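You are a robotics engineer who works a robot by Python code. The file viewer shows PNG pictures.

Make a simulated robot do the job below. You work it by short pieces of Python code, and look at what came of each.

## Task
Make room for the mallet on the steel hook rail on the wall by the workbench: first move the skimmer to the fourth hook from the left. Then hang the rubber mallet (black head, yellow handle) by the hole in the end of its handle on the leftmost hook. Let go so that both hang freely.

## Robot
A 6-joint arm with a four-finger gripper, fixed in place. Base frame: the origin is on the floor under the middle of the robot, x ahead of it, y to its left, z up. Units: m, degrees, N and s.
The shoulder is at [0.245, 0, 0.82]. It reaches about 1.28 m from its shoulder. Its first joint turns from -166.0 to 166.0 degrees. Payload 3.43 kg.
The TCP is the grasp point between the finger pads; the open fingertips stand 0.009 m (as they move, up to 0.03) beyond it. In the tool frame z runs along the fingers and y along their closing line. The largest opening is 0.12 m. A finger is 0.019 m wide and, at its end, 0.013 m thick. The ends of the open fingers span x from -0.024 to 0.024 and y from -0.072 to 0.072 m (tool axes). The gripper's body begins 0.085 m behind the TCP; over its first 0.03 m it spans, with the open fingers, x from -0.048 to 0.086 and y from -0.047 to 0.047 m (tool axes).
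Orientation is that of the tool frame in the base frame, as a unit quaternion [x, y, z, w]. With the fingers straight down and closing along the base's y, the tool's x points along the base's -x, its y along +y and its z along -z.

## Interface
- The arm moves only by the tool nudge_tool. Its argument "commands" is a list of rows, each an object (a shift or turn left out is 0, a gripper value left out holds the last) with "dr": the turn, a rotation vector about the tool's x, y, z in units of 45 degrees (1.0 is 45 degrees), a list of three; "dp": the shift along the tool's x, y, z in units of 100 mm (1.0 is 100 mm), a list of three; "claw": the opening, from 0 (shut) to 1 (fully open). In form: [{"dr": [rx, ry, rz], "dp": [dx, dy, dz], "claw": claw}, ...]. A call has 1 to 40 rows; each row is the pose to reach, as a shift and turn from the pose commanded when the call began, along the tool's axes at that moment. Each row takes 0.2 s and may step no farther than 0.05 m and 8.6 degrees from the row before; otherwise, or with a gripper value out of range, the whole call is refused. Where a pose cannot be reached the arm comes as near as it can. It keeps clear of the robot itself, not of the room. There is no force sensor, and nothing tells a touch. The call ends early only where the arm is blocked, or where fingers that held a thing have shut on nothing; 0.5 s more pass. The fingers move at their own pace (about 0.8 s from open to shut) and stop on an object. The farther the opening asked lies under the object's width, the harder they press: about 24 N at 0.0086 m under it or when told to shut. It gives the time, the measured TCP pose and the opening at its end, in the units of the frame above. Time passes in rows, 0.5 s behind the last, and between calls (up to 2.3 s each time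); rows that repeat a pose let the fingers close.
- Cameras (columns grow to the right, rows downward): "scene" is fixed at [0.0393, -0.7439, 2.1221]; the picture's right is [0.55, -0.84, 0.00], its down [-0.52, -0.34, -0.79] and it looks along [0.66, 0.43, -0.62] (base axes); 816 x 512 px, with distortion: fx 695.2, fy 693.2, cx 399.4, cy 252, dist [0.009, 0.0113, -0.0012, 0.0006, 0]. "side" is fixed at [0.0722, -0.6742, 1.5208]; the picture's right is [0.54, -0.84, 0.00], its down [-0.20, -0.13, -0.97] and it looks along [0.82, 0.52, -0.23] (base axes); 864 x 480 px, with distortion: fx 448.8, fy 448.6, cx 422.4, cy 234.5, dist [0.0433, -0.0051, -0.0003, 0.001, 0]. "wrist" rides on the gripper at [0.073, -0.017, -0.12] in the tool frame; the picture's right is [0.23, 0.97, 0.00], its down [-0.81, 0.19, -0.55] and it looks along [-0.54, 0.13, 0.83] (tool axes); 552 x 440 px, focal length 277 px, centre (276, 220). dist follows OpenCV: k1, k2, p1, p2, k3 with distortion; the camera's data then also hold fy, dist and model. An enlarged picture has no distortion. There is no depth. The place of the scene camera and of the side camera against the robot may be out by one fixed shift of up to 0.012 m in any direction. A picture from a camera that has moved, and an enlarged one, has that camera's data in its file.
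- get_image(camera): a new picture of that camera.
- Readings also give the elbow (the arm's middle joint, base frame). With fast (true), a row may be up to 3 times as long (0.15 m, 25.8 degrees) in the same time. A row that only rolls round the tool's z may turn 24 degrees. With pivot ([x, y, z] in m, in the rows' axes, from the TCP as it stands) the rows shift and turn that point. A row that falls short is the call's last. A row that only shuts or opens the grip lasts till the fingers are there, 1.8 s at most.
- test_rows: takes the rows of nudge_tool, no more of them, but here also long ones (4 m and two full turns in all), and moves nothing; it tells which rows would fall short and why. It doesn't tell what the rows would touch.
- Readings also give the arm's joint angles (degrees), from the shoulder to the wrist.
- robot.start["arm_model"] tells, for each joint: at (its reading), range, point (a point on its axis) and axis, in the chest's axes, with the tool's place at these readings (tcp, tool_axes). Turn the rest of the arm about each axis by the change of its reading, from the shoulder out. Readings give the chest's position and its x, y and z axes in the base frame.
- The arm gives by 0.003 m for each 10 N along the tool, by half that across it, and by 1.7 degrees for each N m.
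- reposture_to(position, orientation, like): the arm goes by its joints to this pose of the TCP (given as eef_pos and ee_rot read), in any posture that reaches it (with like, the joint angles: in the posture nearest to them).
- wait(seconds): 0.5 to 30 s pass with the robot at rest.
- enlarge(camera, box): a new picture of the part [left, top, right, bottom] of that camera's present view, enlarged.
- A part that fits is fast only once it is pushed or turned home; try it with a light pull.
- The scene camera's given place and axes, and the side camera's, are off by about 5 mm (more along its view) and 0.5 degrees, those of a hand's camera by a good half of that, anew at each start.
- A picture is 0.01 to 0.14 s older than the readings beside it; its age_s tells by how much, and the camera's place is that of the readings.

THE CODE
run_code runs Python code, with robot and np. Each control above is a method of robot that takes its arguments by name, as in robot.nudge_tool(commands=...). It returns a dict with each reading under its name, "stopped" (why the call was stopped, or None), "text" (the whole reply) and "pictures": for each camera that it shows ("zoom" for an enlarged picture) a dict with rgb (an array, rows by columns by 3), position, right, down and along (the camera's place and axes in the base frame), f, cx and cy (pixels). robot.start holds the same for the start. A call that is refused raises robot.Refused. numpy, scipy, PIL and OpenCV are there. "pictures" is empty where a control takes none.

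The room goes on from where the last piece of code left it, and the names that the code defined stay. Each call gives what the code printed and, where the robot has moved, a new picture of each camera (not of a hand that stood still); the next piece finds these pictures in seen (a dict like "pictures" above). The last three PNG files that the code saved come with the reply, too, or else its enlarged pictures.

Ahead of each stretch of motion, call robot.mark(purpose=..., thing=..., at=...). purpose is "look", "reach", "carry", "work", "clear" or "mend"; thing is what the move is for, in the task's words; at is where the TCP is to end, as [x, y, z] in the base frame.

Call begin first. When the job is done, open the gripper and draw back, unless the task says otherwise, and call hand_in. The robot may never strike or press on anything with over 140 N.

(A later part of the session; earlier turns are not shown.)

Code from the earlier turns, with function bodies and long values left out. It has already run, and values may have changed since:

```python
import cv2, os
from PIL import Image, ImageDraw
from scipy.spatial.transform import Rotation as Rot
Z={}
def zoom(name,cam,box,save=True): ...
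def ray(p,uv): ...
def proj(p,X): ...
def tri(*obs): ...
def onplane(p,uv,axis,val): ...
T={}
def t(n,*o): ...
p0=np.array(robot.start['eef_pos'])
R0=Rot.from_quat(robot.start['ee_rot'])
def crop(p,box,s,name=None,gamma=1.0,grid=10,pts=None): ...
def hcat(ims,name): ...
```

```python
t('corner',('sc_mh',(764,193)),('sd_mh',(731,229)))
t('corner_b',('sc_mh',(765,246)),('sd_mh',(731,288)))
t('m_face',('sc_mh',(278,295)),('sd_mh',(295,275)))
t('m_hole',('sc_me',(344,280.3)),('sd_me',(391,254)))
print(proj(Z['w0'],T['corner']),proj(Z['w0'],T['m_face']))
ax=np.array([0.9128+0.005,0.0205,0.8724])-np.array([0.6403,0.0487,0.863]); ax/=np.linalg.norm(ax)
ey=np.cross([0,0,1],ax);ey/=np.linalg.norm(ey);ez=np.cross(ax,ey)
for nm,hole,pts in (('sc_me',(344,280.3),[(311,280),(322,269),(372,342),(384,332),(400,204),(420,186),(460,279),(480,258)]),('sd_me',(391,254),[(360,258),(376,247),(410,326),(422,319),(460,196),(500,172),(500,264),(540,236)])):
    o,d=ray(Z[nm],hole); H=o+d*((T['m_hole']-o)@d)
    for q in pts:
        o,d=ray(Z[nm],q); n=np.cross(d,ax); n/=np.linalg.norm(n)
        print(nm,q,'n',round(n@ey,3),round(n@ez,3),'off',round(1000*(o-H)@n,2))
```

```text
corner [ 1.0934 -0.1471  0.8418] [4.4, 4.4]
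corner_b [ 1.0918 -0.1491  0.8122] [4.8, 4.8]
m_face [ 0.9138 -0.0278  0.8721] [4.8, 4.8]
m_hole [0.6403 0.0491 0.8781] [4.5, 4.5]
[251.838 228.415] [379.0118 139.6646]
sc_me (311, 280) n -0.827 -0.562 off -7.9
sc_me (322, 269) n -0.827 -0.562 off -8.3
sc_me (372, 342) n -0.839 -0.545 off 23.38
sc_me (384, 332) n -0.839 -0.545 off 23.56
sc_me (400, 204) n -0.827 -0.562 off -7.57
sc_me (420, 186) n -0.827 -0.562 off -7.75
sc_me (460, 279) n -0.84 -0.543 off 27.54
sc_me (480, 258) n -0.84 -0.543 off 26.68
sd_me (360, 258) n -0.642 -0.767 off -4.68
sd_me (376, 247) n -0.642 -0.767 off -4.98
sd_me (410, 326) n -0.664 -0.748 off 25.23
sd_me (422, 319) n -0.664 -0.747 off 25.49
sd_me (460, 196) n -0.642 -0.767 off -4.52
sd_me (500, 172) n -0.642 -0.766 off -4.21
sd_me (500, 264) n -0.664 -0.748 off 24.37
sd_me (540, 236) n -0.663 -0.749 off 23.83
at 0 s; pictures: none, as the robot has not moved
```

```python
S=robot.start['pictures']
for n,a,b in (('shelf_fr',(277,176),(329,140)),('shelf_br',(375,110),(409,139))):
    print(n,tri((S['scene'],a),(S['side'],b)))
t('guard',('sc_ml',(358,202)),('sd_ml',(378,132)))
print('wheel',tri((Z['sc_ml'],(184,150)),(S['side'],(284,350))))
print('guardtop',tri((Z['sc_ml'],(334,22)),(S['side'],(321,298))))
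SH=np.array([0.2457,0.0012,0.8205]);L1=0.4983;L2=0.5416;L3=0.243
def Rz(a):return Rot.from_euler('z',a,degrees=True)
def Ry(a):return Rot.from_euler('y',a,degrees=True)
def Rx(a):return Rot.from_euler('x',a,degrees=True)
def ori(pitch,yaw=0,roll=0): # pitch: up from level; roll 0: camera below
    return Rz(yaw)*Ry(90-pitch)*Rz(roll)
def ik(p,R):
    w=p-R.apply([0,0,L3])-SH
    yaw=np.degrees(np.arctan2(w[1],w[0]));r=np.hypot(w[0],w[1]);D=np.linalg.norm(w)
    if D>L1+L2: return ('far',round(D,3))
    el=np.arctan2(w[2],r)
    a1=np.degrees(el+np.arccos((L1**2+D*D-L2**2)/(2*L1*D)));a2=np.degrees(el-np.arccos((L2**2+D*D-L1**2)/(2*L2*D)))
    e=((Rz(yaw)*Ry(90-a2)).inv()*R).as_euler('ZYZ',degrees=True)
    return np.round([-yaw,90-a1,90-a2,*e,D*1000],1)
print(ik(p0,R0))
cmd=[p0.copy(),R0]
def rows_of(poses,claws=None):
    out=[]
    for i,(p,R) in enumerate(poses):
        r={'dp':(cmd[1].inv().apply(p-cmd[0])/0.1).tolist(),'dr':((cmd[1].inv()*R).as_rotvec(degrees=True)/45).tolist()}
        if claws is not None and claws[i] is not None: r['claw']=float(claws[i])
        out.append(r)
    return out
def skpose(hole,a,pg,dg,yaw=0,roll=0):
    Ro=Rz(yaw)*Ry(a); R=Ro*ori(pg,0,roll)
    return hole+Ro.apply([0,0,-dg])-R.apply([0,0,0.008]),R
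for pg in (35,40,45):
    P=[skpose(np.array([1.038,-0.15,1.454]),0,pg,0.07),skpose(np.array([1.022,-0.15,1.49]),72,pg,0.07),skpose(np.array([1.022,-0.447,1.49]),72,pg,0.07),skpose(np.array([1.038,-0.447,1.454]),0,pg,0.07)]
    for q in P: print(pg,q[0],ik(*q))
    print(robot.test_rows(commands=rows_of(P))['text'])
```

```text
shelf_fr (array([ 0.7714, -0.0086,  1.4925]), [4.5, 4.5])
shelf_br (array([ 1.0762, -0.0008,  1.4875]), [4.1, 4.1])
guard [0.7838 0.0535 0.9181] [4.3, 4.3]
wheel (array([0.6904, 0.081 , 1.0305]), [4.4, 4.4])
guardtop (array([ 0.7079, -0.027 ,  1.1714]), [5.7, 5.7])
[ 12.9  17.4  88.1  -0.1  92.  -12.9 848.3]
35 [ 1.0314 -0.15    1.3794] [  14.5    8.    97.8  163.2   45.  -159.5  736.9]
35 [ 0.949  -0.15    1.4732] [ 16.5   9.9  55.3  13.7  73.3 -14.1 959.4]
35 [ 0.949  -0.447   1.4732] ('far', np.float64(1.048))
35 [ 1.0314 -0.447   1.3794] [  37.4   23.4   94.   141.2   52.5 -130.2  849.2]
would fall short: row 3, 4 (row 3: the arm can't take that pose from this posture; short by 0.139 m and 0.0 degrees; another posture of the arm reaches the last pose)
40 [ 1.0319 -0.15    1.3789] [  14.1    9.8   99.4  166.1   51.2 -162.   738. ]
40 [ 0.9486 -0.15    1.4726] [ 16.9   6.9  58.1  15.7  65.9 -15.7 937.8]
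40 [ 0.9486 -0.447   1.4726] [  42.1   31.7   48.8   34.9   82.8  -30.5 1028.4]
40 [ 1.0319 -0.447   1.3789] [  36.8   24.9   95.3  146.7   56.5 -134.4  850.1]
would fall short: row 3 (row 3: the arm is stretched; short by 0.069 m and 0.0 degrees; another posture of the arm reaches the last pose)
45 [ 1.0323 -0.15    1.3783] [  13.8   11.7  100.8  168.4   57.2 -163.8  741.5]
45 [ 0.9483 -0.15    1.472 ] [ 17.3   4.2  60.7  18.1  58.7 -17.7 916.2]
45 [ 0.9483 -0.447   1.472 ] [  42.7   26.3   54.4   38.8   74.4  -34.9 1008.7]
45 [ 1.0323 -0.447   1.3783] [  36.1   26.5   96.3  151.5   60.7 -137.8  853.2]
would fall short: row 3, 4 (row 3: the arm is stretched; short by 0.014 m and 0.0 degrees; another posture of the arm reaches the last pose)
at 0 s; pictures: scene, wrist, side
```

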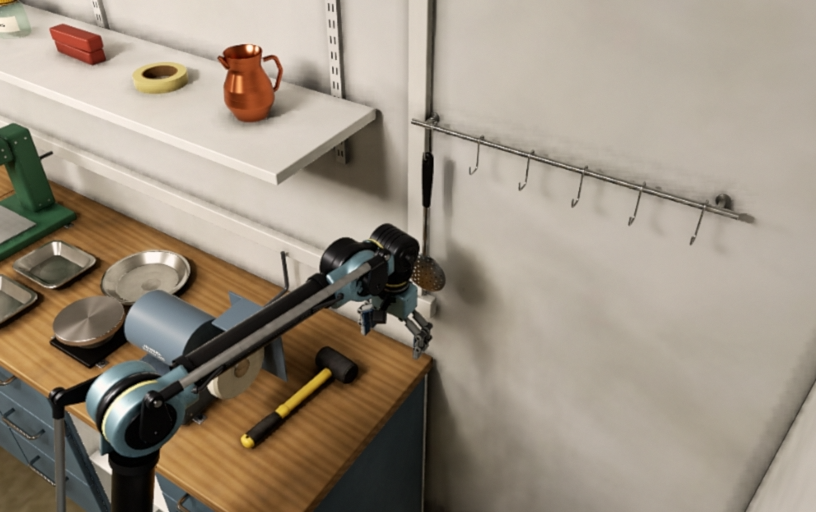

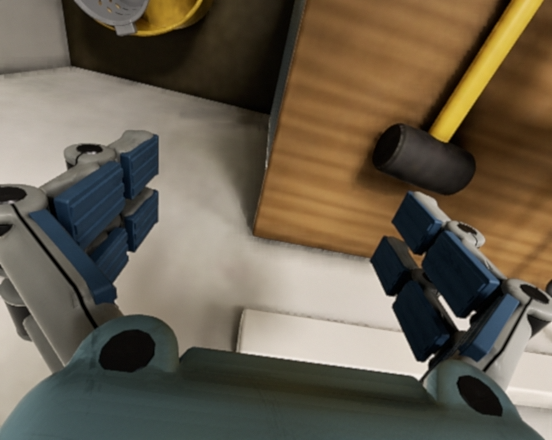

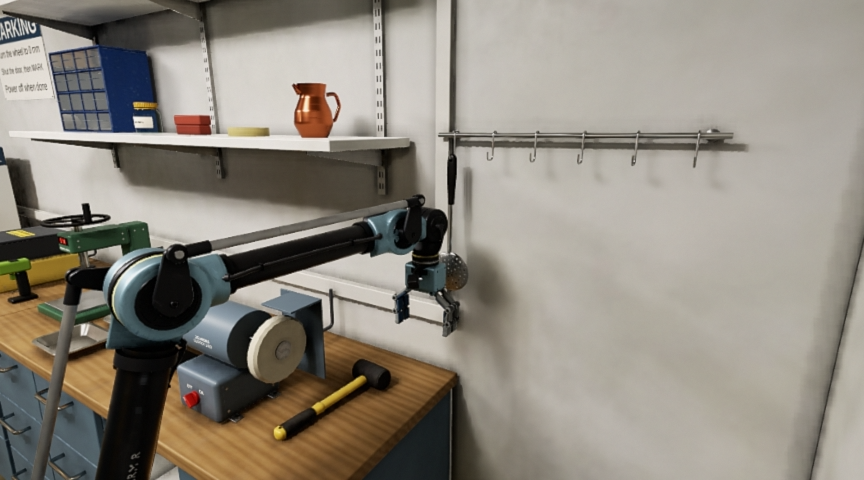

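```python
SH=np.array([0.2567,0.0012,0.8172]);RC=Ry(np.degrees(0.0134))
def ik(p,R):
    w=RC.inv().apply(p-R.apply([0,0,L3])-SH)
    yaw=np.degrees(np.arctan2(w[1],w[0]));r=np.hypot(w[0],w[1]);D=np.linalg.norm(w)
    if D>L1+L2: return np.array([np.nan]*6+[round(D*1000)])
    el=np.arctan2(w[2],r)
    a1=np.degrees(el+np.arccos((L1**2+D*D-L2**2)/(2*L1*D)));a2=np.degrees(el-np.arccos((L2**2+D*D-L1**2)/(2*L2*D)))
    e=((RC*Rz(yaw)*Ry(90-a2)).inv()*R).as_euler('ZYZ',degrees=True)
    return np.round([-yaw,90-a1,90-a2,*e,D*1000],1)
print(ik(p0,R0))
for x in (0.90,0.91,0.92,0.93,0.94,0.95,0.96):
    q=(np.array([x,-0.447,1.472]),ori(-27))
    print(x,ik(*q),robot.test_rows(commands=rows_of([(np.array([0.85,-0.3,1.3]),ori(-50)),q]))['text'])
for dg in (0.06,0.155):
  for pg in (30,35,40,45,50):
    print(dg,pg,[ik(*skpose(np.array([1.022,-0.447,1.49]),72,pg,dg,yw))[-1] for yw in (0,-10,-20,-30)])
zoom('sd_s1','side',[380,145,524,225],False);zoom('sd_s2','side',[380,215,524,295],False)
zoom('sc_s1','scene',[360,140,496,225],False);zoom('sc_s2','scene',[360,210,496,295],False)
hcat([crop(Z['sd_s1'],(370,0,500,480),2,gamma=0.6,grid=40),crop(Z['sd_s2'],(330,0,560,480),2,grid=40),crop(Z['sc_s1'],(340,0,470,510),2,gamma=0.6,grid=40),crop(Z['sc_s2'],(290,0,540,510),2,grid=40)],'a')
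g=Z['sd_s1']['rgb'].mean(2)
for v in range(60,380,20):
    u=np.where(g[v,380:490]<45)[0]+380
    if len(u): print(v,u.min(),u.max(),u.max()-u.min()+1,onplane(Z['sd_s1'],(u.mean(),v),0,1.038))
```

```text
[ 13.2  15.3  87.3   0.   92.  -13.2 841.6]
0.9 [ 47.1  18.8  56.5  43.   74.6 -39.3 984.1] every row is in reach
0.91 [ 46.4  19.9  56.1  42.4  74.5 -38.6 988.5] every row is in reach
0.92 [ 45.8  21.   55.6  41.8  74.5 -37.8 992.9] every row is in reach
0.93 [ 45.1  22.2  55.1  41.2  74.6 -37.1 997.5] every row is in reach
0.94 [  44.5   23.5   54.5   40.7   74.7  -36.3 1002.1] every row is in reach
0.95 [  43.9   24.9   53.9   40.1   74.8  -35.4 1006.8] would fall short: row 2 (row 2: the arm is stretched; short by 0.009 m and 1.0 degrees; no clear posture reaches the last pose from here; it does with the tool turned by [0.0, -15.0, 0.0] degrees about the base axes)
0.96 [  43.2   26.3   53.1   39.5   75.1  -34.6 1011.6] would fall short: row 2 (row 2: the arm is stretched; short by 0.017 m and 1.0 degrees; no clear posture reaches the last pose from here; it does with the tool turned by [0.0, -15.0, 0.0] degrees about the base axes)
0.06 30 [np.float64(1072.0), np.float64(1057.0), np.float64(1047.0), np.float64(1044.0)]
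0.06 35 [np.float64(1052.0), np.float64(1035.9), np.float64(1025.7), np.float64(1022.1)]
0.06 40 [np.float64(1032.5), np.float64(1015.1), np.float64(1004.1), np.float64(1000.2)]
0.06 45 [np.float64(1012.8), np.float64(994.3), np.float64(982.7), np.float64(978.6)]
0.06 50 [np.float64(993.4), np.float64(973.9), np.float64(961.7), np.float64(957.3)]
0.155 30 [np.float64(1007.8), np.float64(985.6), np.float64(971.6), np.float64(966.6)]
0.155 35 [np.float64(988.6), np.float64(965.0), np.float64(950.1), np.float64(944.8)]
0.155 40 [np.float64(969.2), np.float64(944.3), np.float64(928.5), np.float64(922.9)]
0.155 45 [np.float64(949.9), np.float64(923.6), np.float64(907.0), np.float64(901.1)]
0.155 50 [np.float64(930.6), np.float64(903.2), np.float64(885.8), np.float64(879.6)]
60 420 451 32 [ 1.038  -0.1478  1.453 ]
80 407 460 54 [ 1.038 -0.148  1.445]
100 405 461 57 [ 1.038  -0.1469  1.437 ]
120 404 461 58 [ 1.038  -0.1468  1.429 ]
140 404 460 57 [ 1.038  -0.1467  1.421 ]
160 403 460 58 [ 1.038  -0.1466  1.413 ]
180 403 459 57 [ 1.038  -0.1465  1.4049]
200 403 458 56 [ 1.038  -0.1465  1.3968]
220 404 456 53 [ 1.038  -0.1464  1.3886]
240 404 454 51 [ 1.038  -0.146   1.3804]
260 405 452 48 [ 1.038  -0.1459  1.3722]
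280 406 451 46 [ 1.038  -0.1461  1.364 ]
300 406 449 44 [ 1.038  -0.1458  1.3558]
320 406 448 43 [ 1.038  -0.1457  1.3475]
340 407 446 40 [ 1.038  -0.1456  1.3392]
360 424 429 6 [ 1.038  -0.1457  1.3308]
at 0 s; pictures: scene, wrist, side, a.png
```

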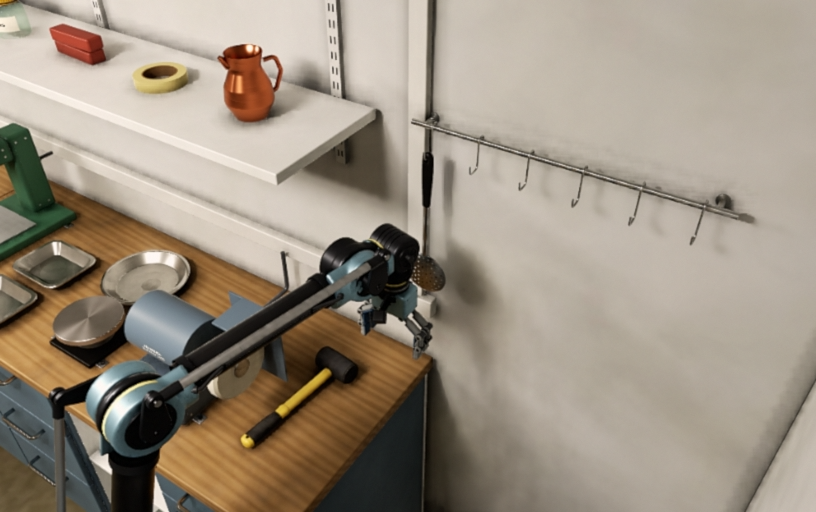

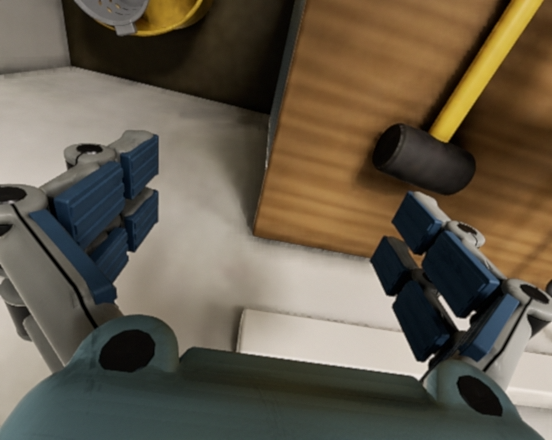

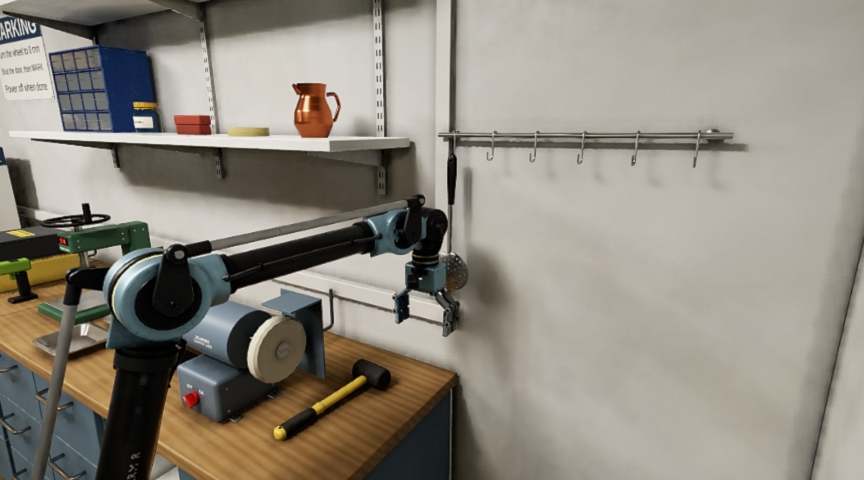

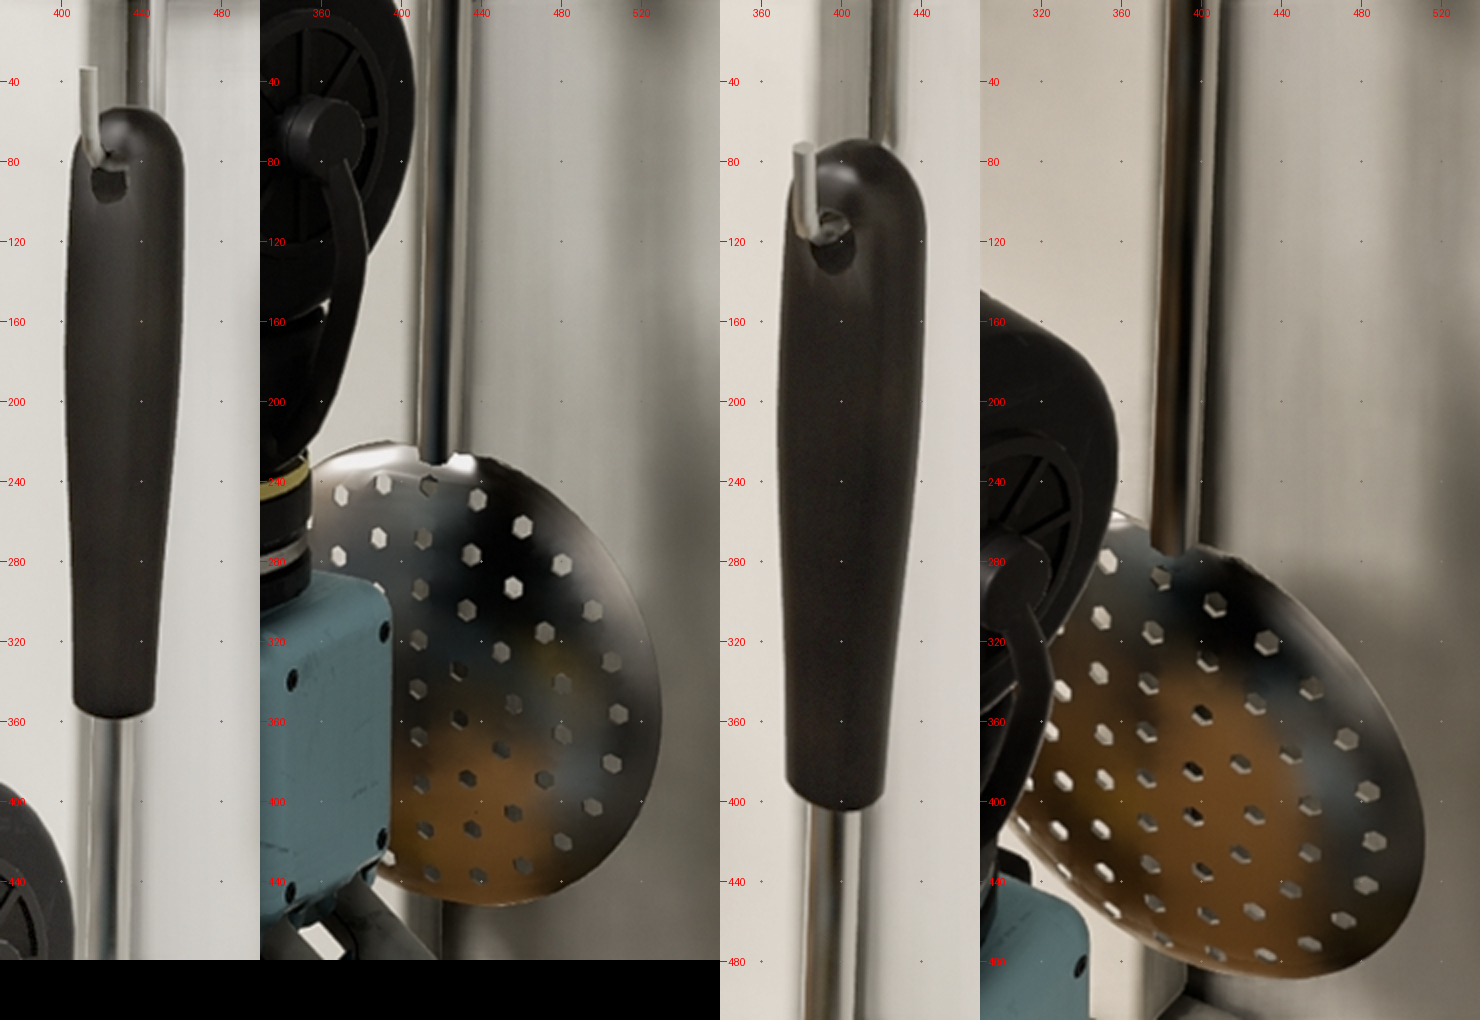

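```python
def fore(w):
    w=RC.inv().apply(w-SH);yaw=np.degrees(np.arctan2(w[1],w[0]));r=np.hypot(w[0],w[1]);D=np.linalg.norm(w)
    a2=np.degrees(np.arctan2(w[2],r)-np.arccos((L2**2+D*D-L1**2)/(2*L2*D)))
    return RC*Rz(yaw)*Ry(90-a2)
def ori_from_wrist(p,q,Rg):
    Q=Rot.from_euler('ZYZ',q,degrees=True);R=Rg
    for _ in range(60): R=fore(p-R.apply([0,0,L3]))*Q
    return R
def wrap(a):return (np.array(a)+180)%360-180
def brB(e):return np.array([wrap(e[0]+180),-e[1],wrap(e[2]+180)])
def wristq(p,R):return (fore(p-R.apply([0,0,L3])).inv()*R).as_euler('ZYZ',degrees=True)
def ease(n,k=0.2):
    tt=(np.arange(n)+0.5)/n; v=np.minimum(1,np.minimum(tt,1-tt)/k); return np.cumsum(v)/v.sum()
def steps(poses):
    P=[tuple(cmd)]+list(poses)
    return round(max(np.linalg.norm(a[0]-b[0]) for a,b in zip(P,P[1:])),4),round(max(np.degrees((a[1].inv()*b[1]).magnitude()) for a,b in zip(P,P[1:])),2)
PG=46
pre=(np.array([0.945,-0.150,1.385]),ori(PG,0,180))
qa=wristq(*cmd);qb=brB(wristq(*pre));print(qa,qb)
path=[];R=cmd[1]
for s in ease(32):
    p=cmd[0]+(pre[0]-cmd[0])*s+np.array([-0.02,0,0])*np.sin(np.pi*s);R=ori_from_wrist(p,qa+(qb-qa)*s,R);path.append((p,R))
print(steps(path))
for p,R in path[::3]:print(p,p-R.apply([0,0,L3]),ik(p,R))
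more=[skpose(np.array([1.038,-0.15,1.454]),0,PG,0.052,0,180),skpose(np.array([1.024,-0.15,1.46]),36,PG,0.052,0,180),skpose(np.array([1.022,-0.15,1.495]),72,PG,0.052,0,180),skpose(np.array([1.022,-0.447,1.492]),72,PG,0.052,-15,180),skpose(np.array([1.024,-0.447,1.46]),36,PG,0.052,-5,180),skpose(np.array([1.038,-0.447,1.454]),0,PG,0.052,0,180)]
for q in more:print(ik(*q),brB(wristq(*q)))
print(robot.test_rows(commands=rows_of(path+more))['text'])
```

```text
[  0.0377  91.9968 -13.2073] [ -13.0178  -59.077  -161.132 ]
(np.float64(0.0127), np.float64(8.53))
[ 0.9177 -0.153   1.0721] [ 0.9162 -0.1519  1.315 ] [ 13.2  15.1  87.3  -0.   91.5 -13.7 840.3]
[ 0.9161 -0.1529  1.0864] [ 0.8849 -0.1423  1.3272] [ 13.   11.2  86.9  -0.6  84.6 -20.4 821.7]
[ 0.9128 -0.1526  1.1178] [ 0.8208 -0.1235  1.3408] [ 12.6   3.5  86.4  -1.9  69.5 -35.2 779.7]
[ 0.9102 -0.1522  1.1546] [ 0.758  -0.1067  1.3385] [ 12.3  -4.   86.7  -3.4  51.8 -52.5 731.2]
[ 0.9096 -0.1519  1.1913] [ 0.7126 -0.0965  1.3224] [ 12.3  -9.4  87.9  -5.   34.1 -69.9 687.5]
[ 0.9114 -0.1515  1.2281] [ 0.6864 -0.0932  1.299 ] [ 12.6 -12.5  89.9  -6.5  16.5 -87.2 652.5]
[ 0.9159 -0.1511  1.2648] [ 0.6793 -0.0964  1.2734] [ 13.2 -13.1  92.5 172.    1.2  75.5 629.5]
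[ 0.9229 -0.1508  1.3015] [ 0.69  -0.106  1.249] [ 14.1 -11.4  95.4 170.5  18.9  58.2 621. ]
[ 0.9319 -0.1504  1.3383] [ 0.7173 -0.1217  1.2282] [ 15.1  -7.5  98.2 168.9  36.6  40.9 629.4]
[ 0.9406 -0.1501  1.3697] [ 0.7537 -0.1397  1.2147] [ 16.   -2.5 100.  167.6  51.7  26.1 651.9]
[ 0.9447 -0.15    1.384 ] [ 0.7747 -0.1493  1.2104] [ 16.4   0.2 100.4 167.   58.6  19.3 667.5]
[ 14.1   9.7  98.4 168.5  56.5  16.8 744.8] [ -11.5458  -56.5462 -163.1958]
[ 17.4  -3.7  83.  103.5  17.6  79.2 756.9] [ -76.5178  -17.5989 -100.7645]
[ 17.5   4.7  58.7  18.5  59.  162.6 926.7] [-161.5055  -58.9812  -17.43  ]
[ 37.6  20.2  55.4  22.9  63.6 159.5 991.3] [-157.0631  -63.633   -20.55  ]
[ 41.3  12.4  81.8  97.1  35.8  89.1 854.9] [-82.8989 -35.8404 -90.8675]
[ 36.7  24.9  94.2 151.9  60.4  43.3 856. ] [ -28.092   -60.3609 -136.7145]
every row is in reach
at 0 s; pictures: scene, wrist, side
```

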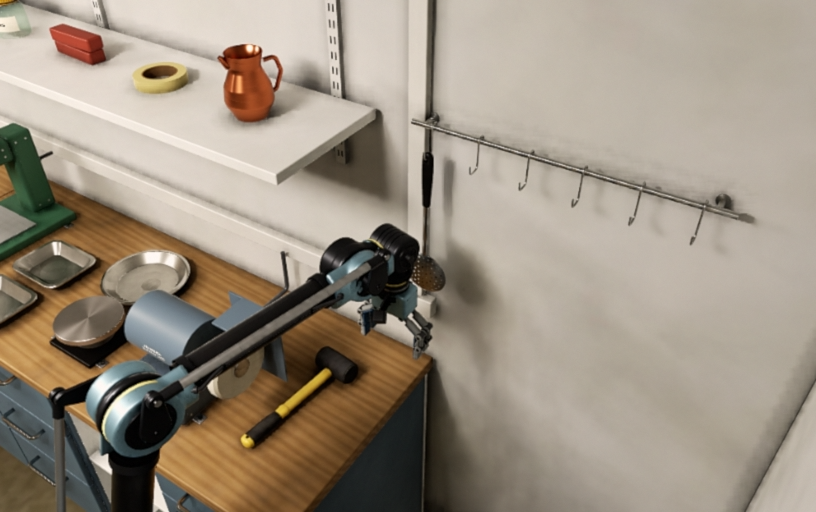

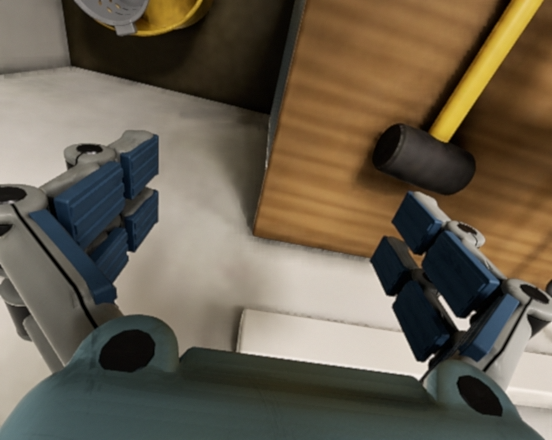

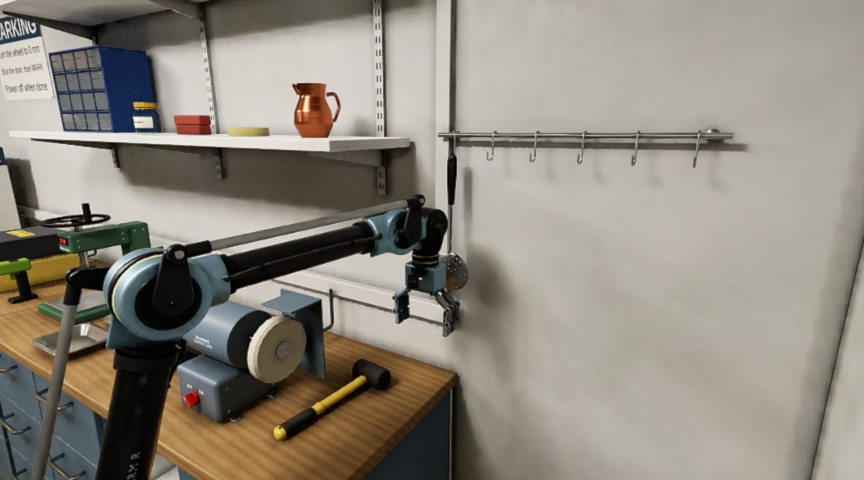

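```python
zoom('w0_c','wrist',[200,190,338,330],False);zoom('w0_m','wrist',[355,95,493,205],False)
zoom('w0_Rb','wrist',[70,300,185,392],False);zoom('w0_Lb','wrist',[420,348,535,440],False)
zoom('w0_Rd','wrist',[55,120,193,230],False);zoom('w0_Ld','wrist',[360,180,498,290],False)
LOG=[dict(robot.start)]
def go(poses,claws=None):
    r=robot.nudge_tool(commands=rows_of(poses,claws))
    cmd[0],cmd[1]=poses[-1]
    LOG.append(r);print(r['text'])
    print('stopped',r['stopped'],'err mm',(np.array(r['eef_pos'])-cmd[0])*1000,'deg',(Rot.from_quat(r['ee_rot'])*cmd[1].inv()).as_rotvec(degrees=True))
    return r
robot.mark(purpose='reach',thing='skimmer',at=[1.033,-0.15,1.397])
r=go(path,list(np.maximum(0.5,1-np.arange(1,33)/32)))
```

```text
time: 7.5
eef_pos: [0.9426, -0.1501, 1.3868]
ee_rot: [0.373, -0.002, 0.928, 0.001]
width: 0.0603
joint angles: [16.2, 0.4, 0.0, 102.7, -14.3, -49.0, -158.5]
elbow: [0.2469, -0.0021, 1.3162]
joints allow a turn about the tool's z of: [330.0, -10.0]
chest position: [0.2563, 0.0012, 0.8173]
chest axes: [[0.9999, 0.0, -0.0133], [0.0, 1.0, 0.0], [0.0133, 0.0, 0.9999]]
stopped None err mm [-2.4 -0.1  1.8] deg [ 0.1695 -0.2057 -0.1921]
at 8 s; pictures: scene, wrist, side, 043_zoom.png, 044_zoom.png, 045_zoom.png
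```

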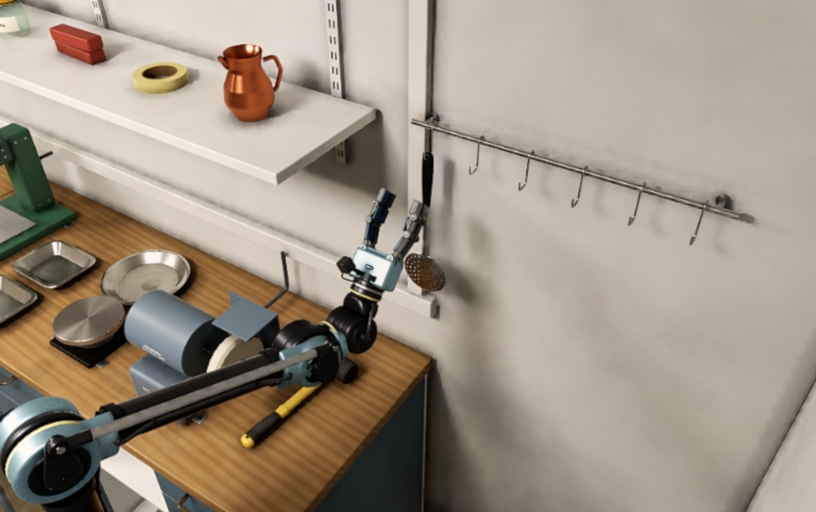

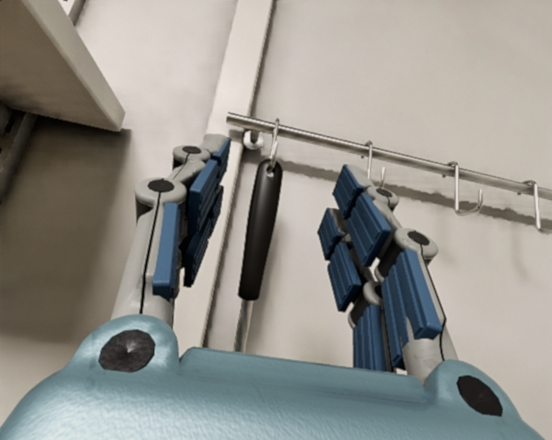

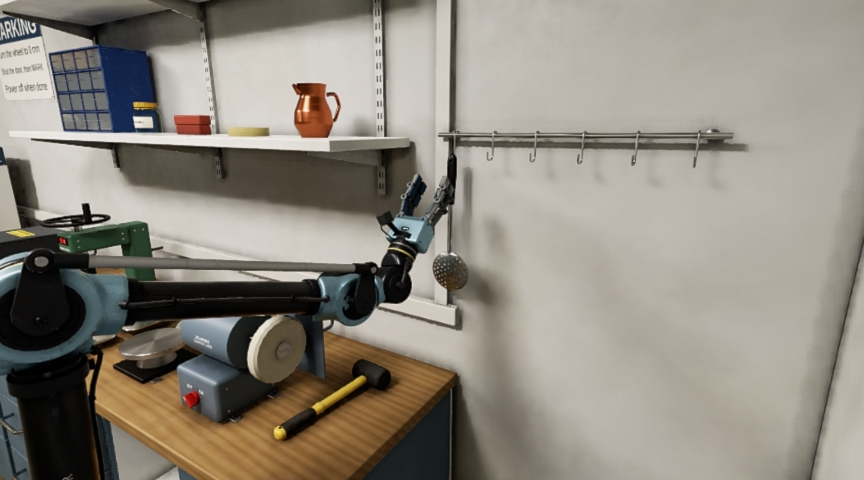

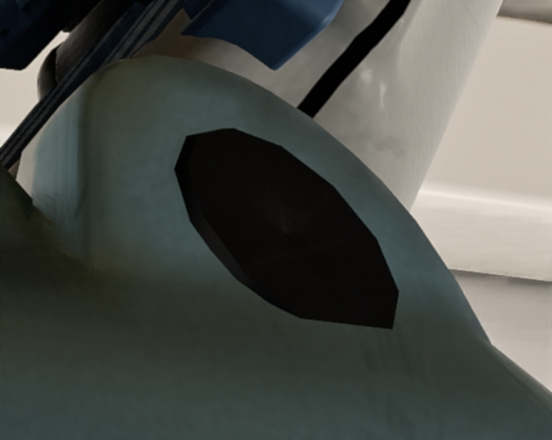

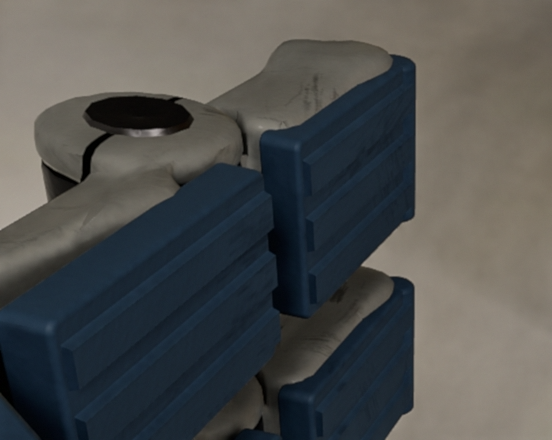

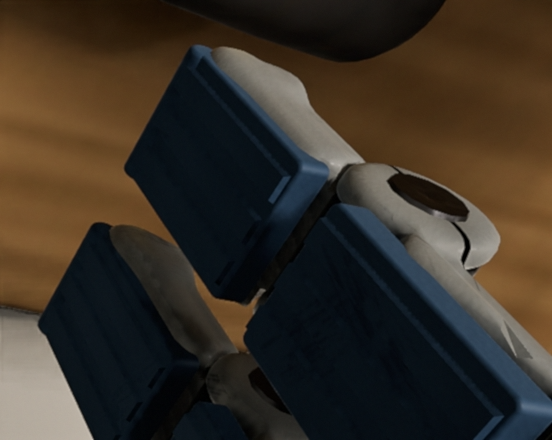

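```python
def fore(w):
    w=RC.inv().apply(w-SH);yaw=np.degrees(np.arctan2(w[1],w[0]))
    return RC*Rz(yaw)*Ry(89.26)
def ik(p,R,B=False):
    w=RC.inv().apply(p-R.apply([0,0,L3])-SH);e=wristq(p,R)
    return np.round([-np.degrees(np.arctan2(w[1],w[0])),*(brB(e) if B else e),np.linalg.norm(w)*1000],1)
print(ik(*cmd,B=True))
zoom('w1_h1','wrist',[215,105,330,197],False);zoom('w1_h23','wrist',[360,125,498,235],False);zoom('w1_sh','wrist',[90,95,228,205],False);zoom('w1_R','wrist',[330,160,445,252],False);zoom('w1_e','wrist',[190,250,328,360],False)
zoom('sc_g1','scene',[310,180,470,280],False);zoom('sd_g1','side',[345,168,489,248],False)
zoom('sc_sh','scene',[260,100,396,185],False);zoom('sd_sh','side',[300,105,444,185],False)
zoom('sc_gd','scene',[170,275,320,369],False);zoom('sd_gd','side',[215,300,375,389],False)
zoom('sc_bw','scene',[360,240,496,325],False);zoom('sd_bw','side',[380,250,524,330],False)
hcat([crop(Z['w1_h1'],(0,0,400,440),2,grid=20),crop(Z['w1_h23'],(0,40,552,400),2,grid=20)],'a')
hcat([crop(Z['sc_g1'],(200,20,620,500),2,grid=20),crop(Z['sd_g1'],(260,0,660,440),2,grid=20)],'b')
hcat([crop(Z['w1_sh'],(60,40,552,440),2,grid=20),crop(Z['w1_R'],(0,0,552,440),1.6,grid=20)],'c')
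print(Z['w1_h1']['position'],r['pictures']['wrist']['position'] if r['pictures'] else None,seen['wrist']['position'])
```

```text
[  16.4  -15.   -48.2 -157.8  668.7]
[ 0.8047 -0.1323  1.3499] None [ 0.8047 -0.1323  1.3499]
at 8 s; pictures: a.png, b.png, c.png
```

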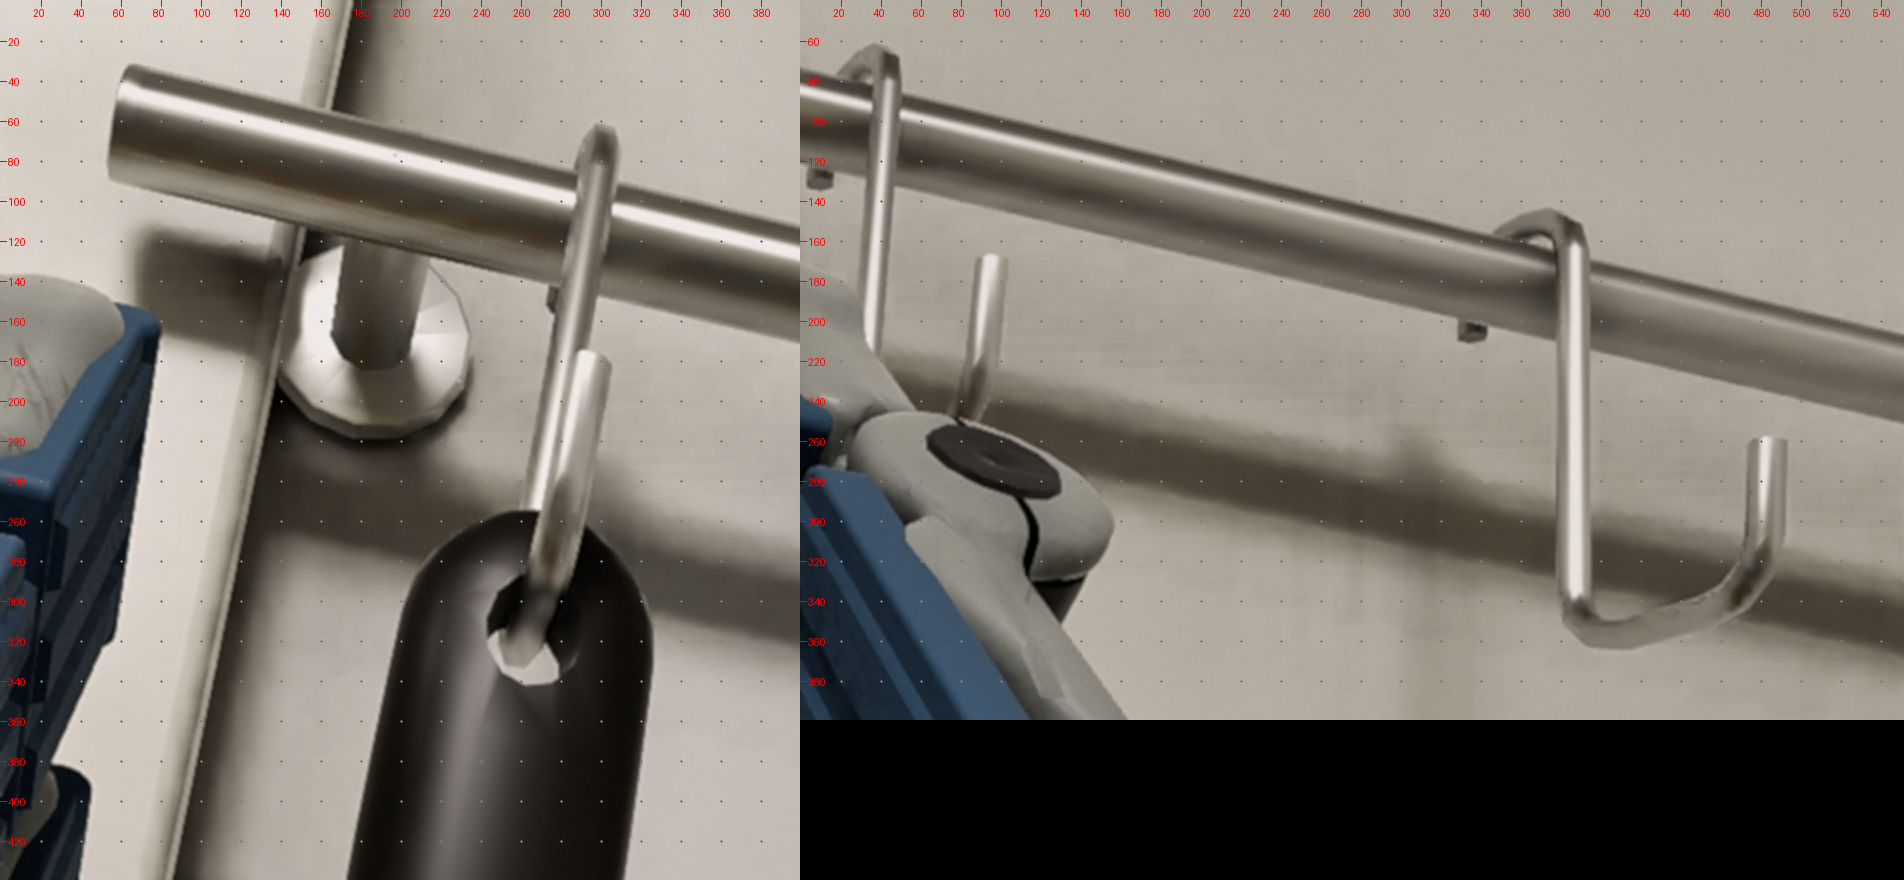

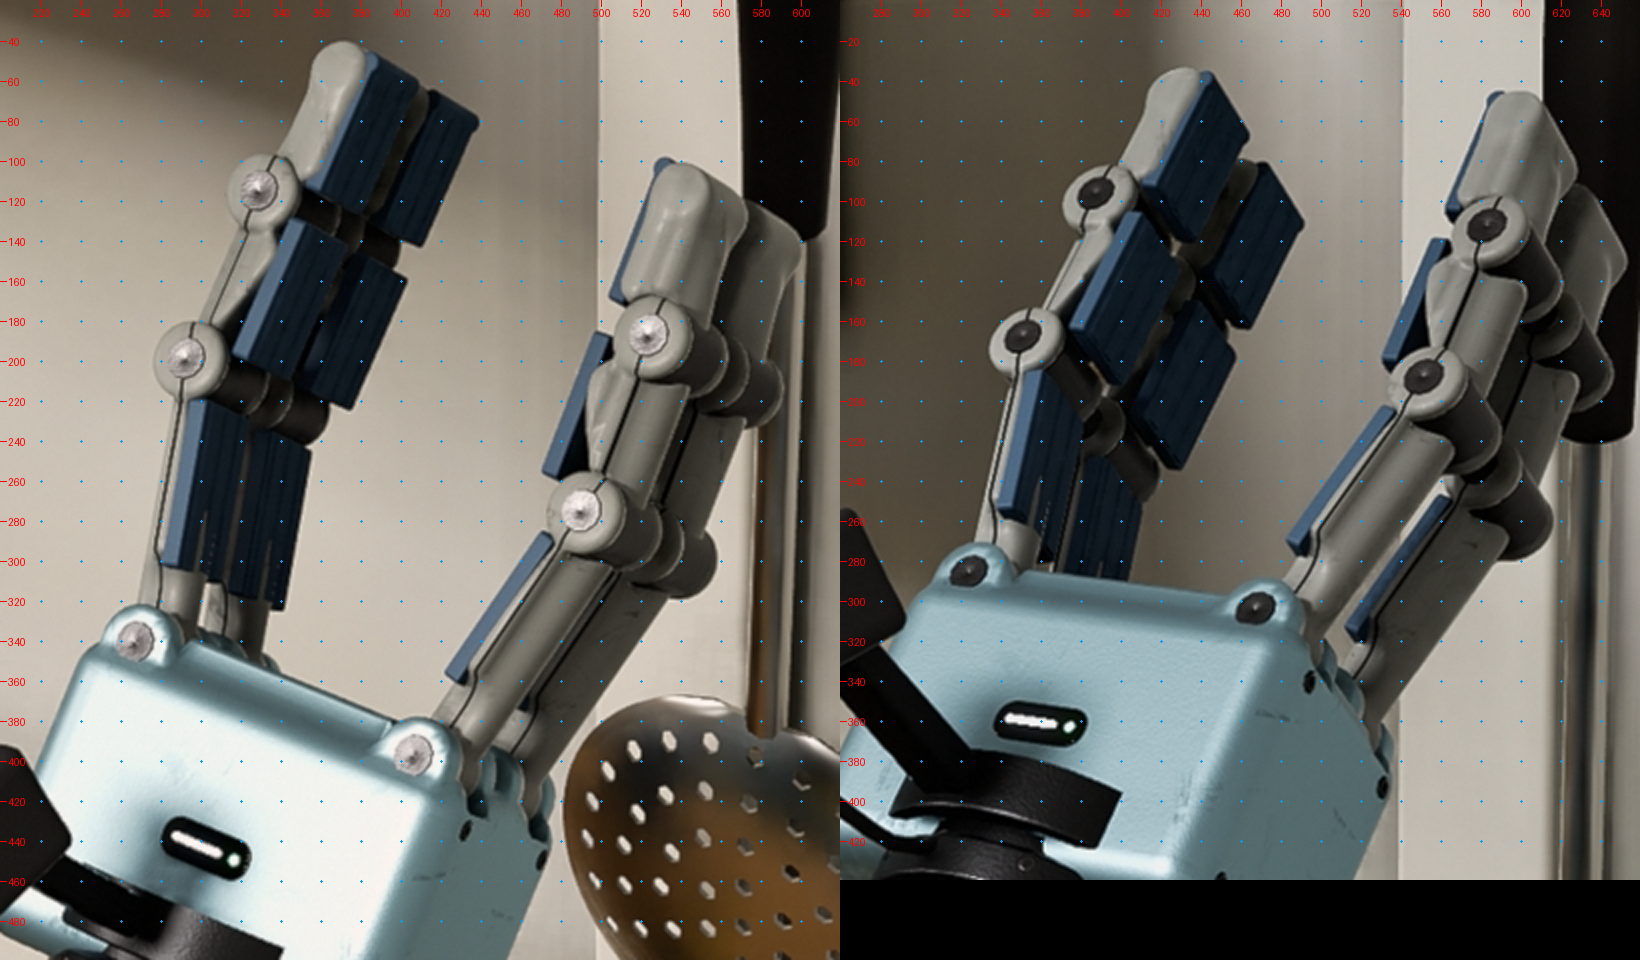

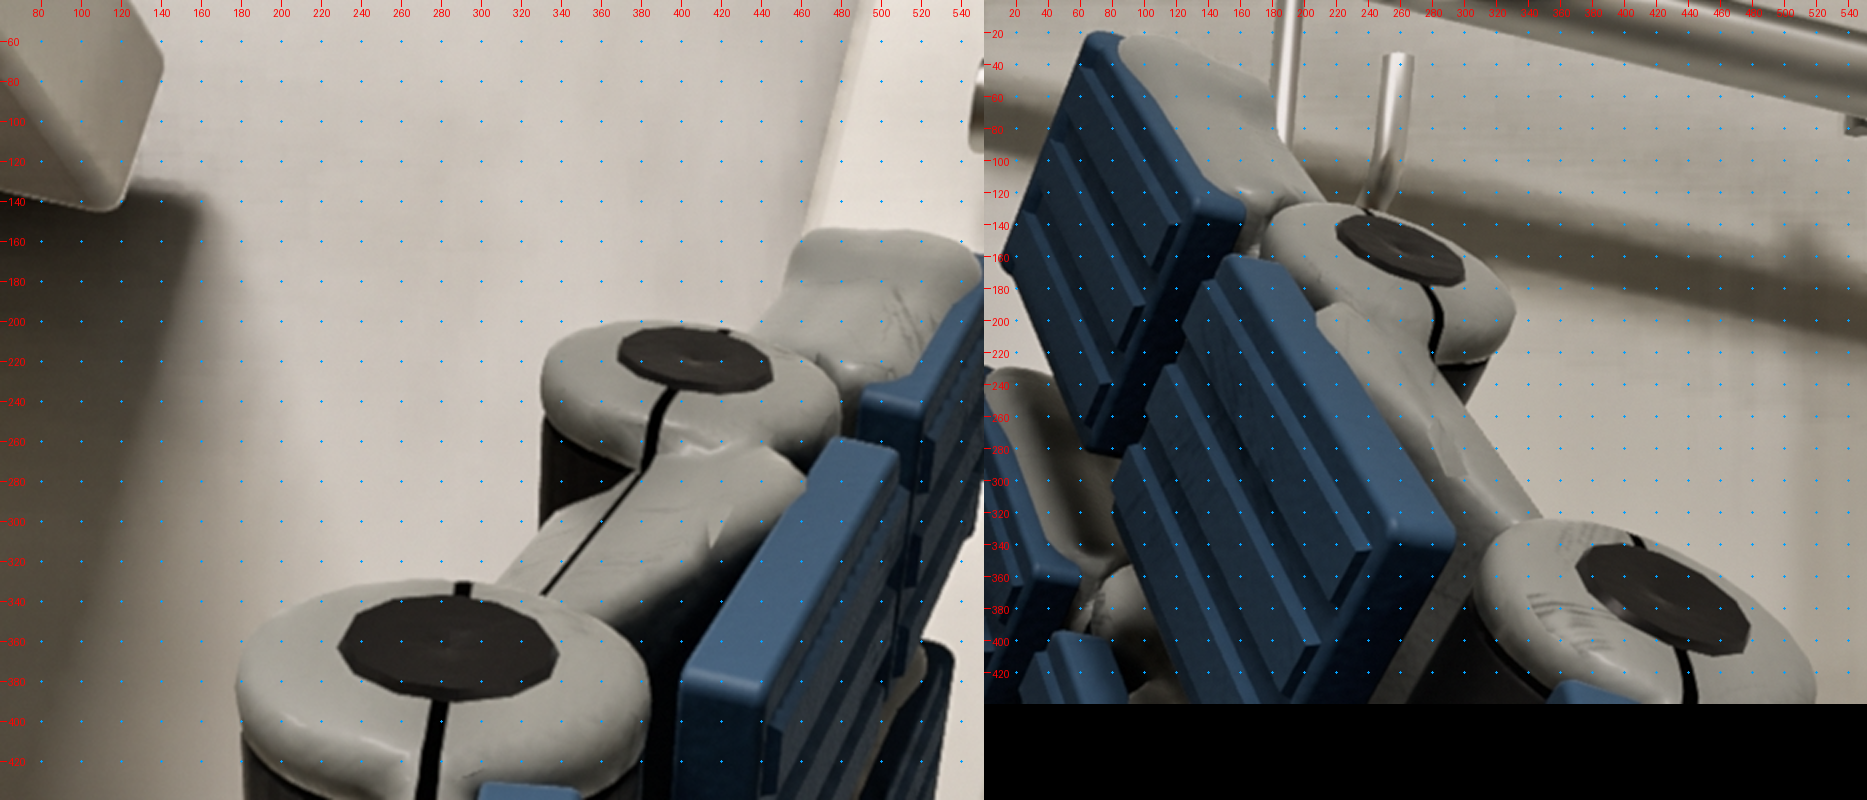

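```python
for i in range(2):
    r=robot.get_image(camera='wrist');print(r['text']);print({a:b for a,b in r['pictures']['wrist'].items() if a!='rgb'})
hcat([crop(Z['w0_c'],(150,80,330,240),3,grid=20),crop(Z['w0_m'],(40,80,520,420),2,gamma=0.5,grid=20)],'a')
hcat([crop(Z['sc_g'],(110,160,560,480),2,grid=20),crop(Z['sd_g'],(200,130,620,420),2,grid=20)],'b')
hcat([crop(Z['w0_Rb'],(120,120,440,360),1.5,gamma=0.4,grid=40),crop(Z['w0_Lb'],(160,110,420,350),1.5,gamma=0.4,grid=40),crop(Z['w1_e'],(120,100,360,420),1.5,gamma=0.7,grid=40)],'c')
```

```text
taken
{'position': array([ 0.8047, -0.1323,  1.3499]), 'right': array([-0.1675, -0.9733,  0.1565]), 'down': array([ 0.2035, -0.1895, -0.9606]), 'along': array([ 0.9646, -0.1291,  0.2298]), 'f': 276.7, 'cx': 276.0, 'cy': 220.0, 'age_s': 0.042}
taken
{'position': array([ 0.8047, -0.1323,  1.3499]), 'right': array([-0.1675, -0.9733,  0.1565]), 'down': array([ 0.2035, -0.1895, -0.9606]), 'along': array([ 0.9646, -0.1291,  0.2298]), 'f': 276.7, 'cx': 276.0, 'cy': 220.0, 'age_s': 0.042}
at 8 s; pictures: a.png, b.png, c.png
```

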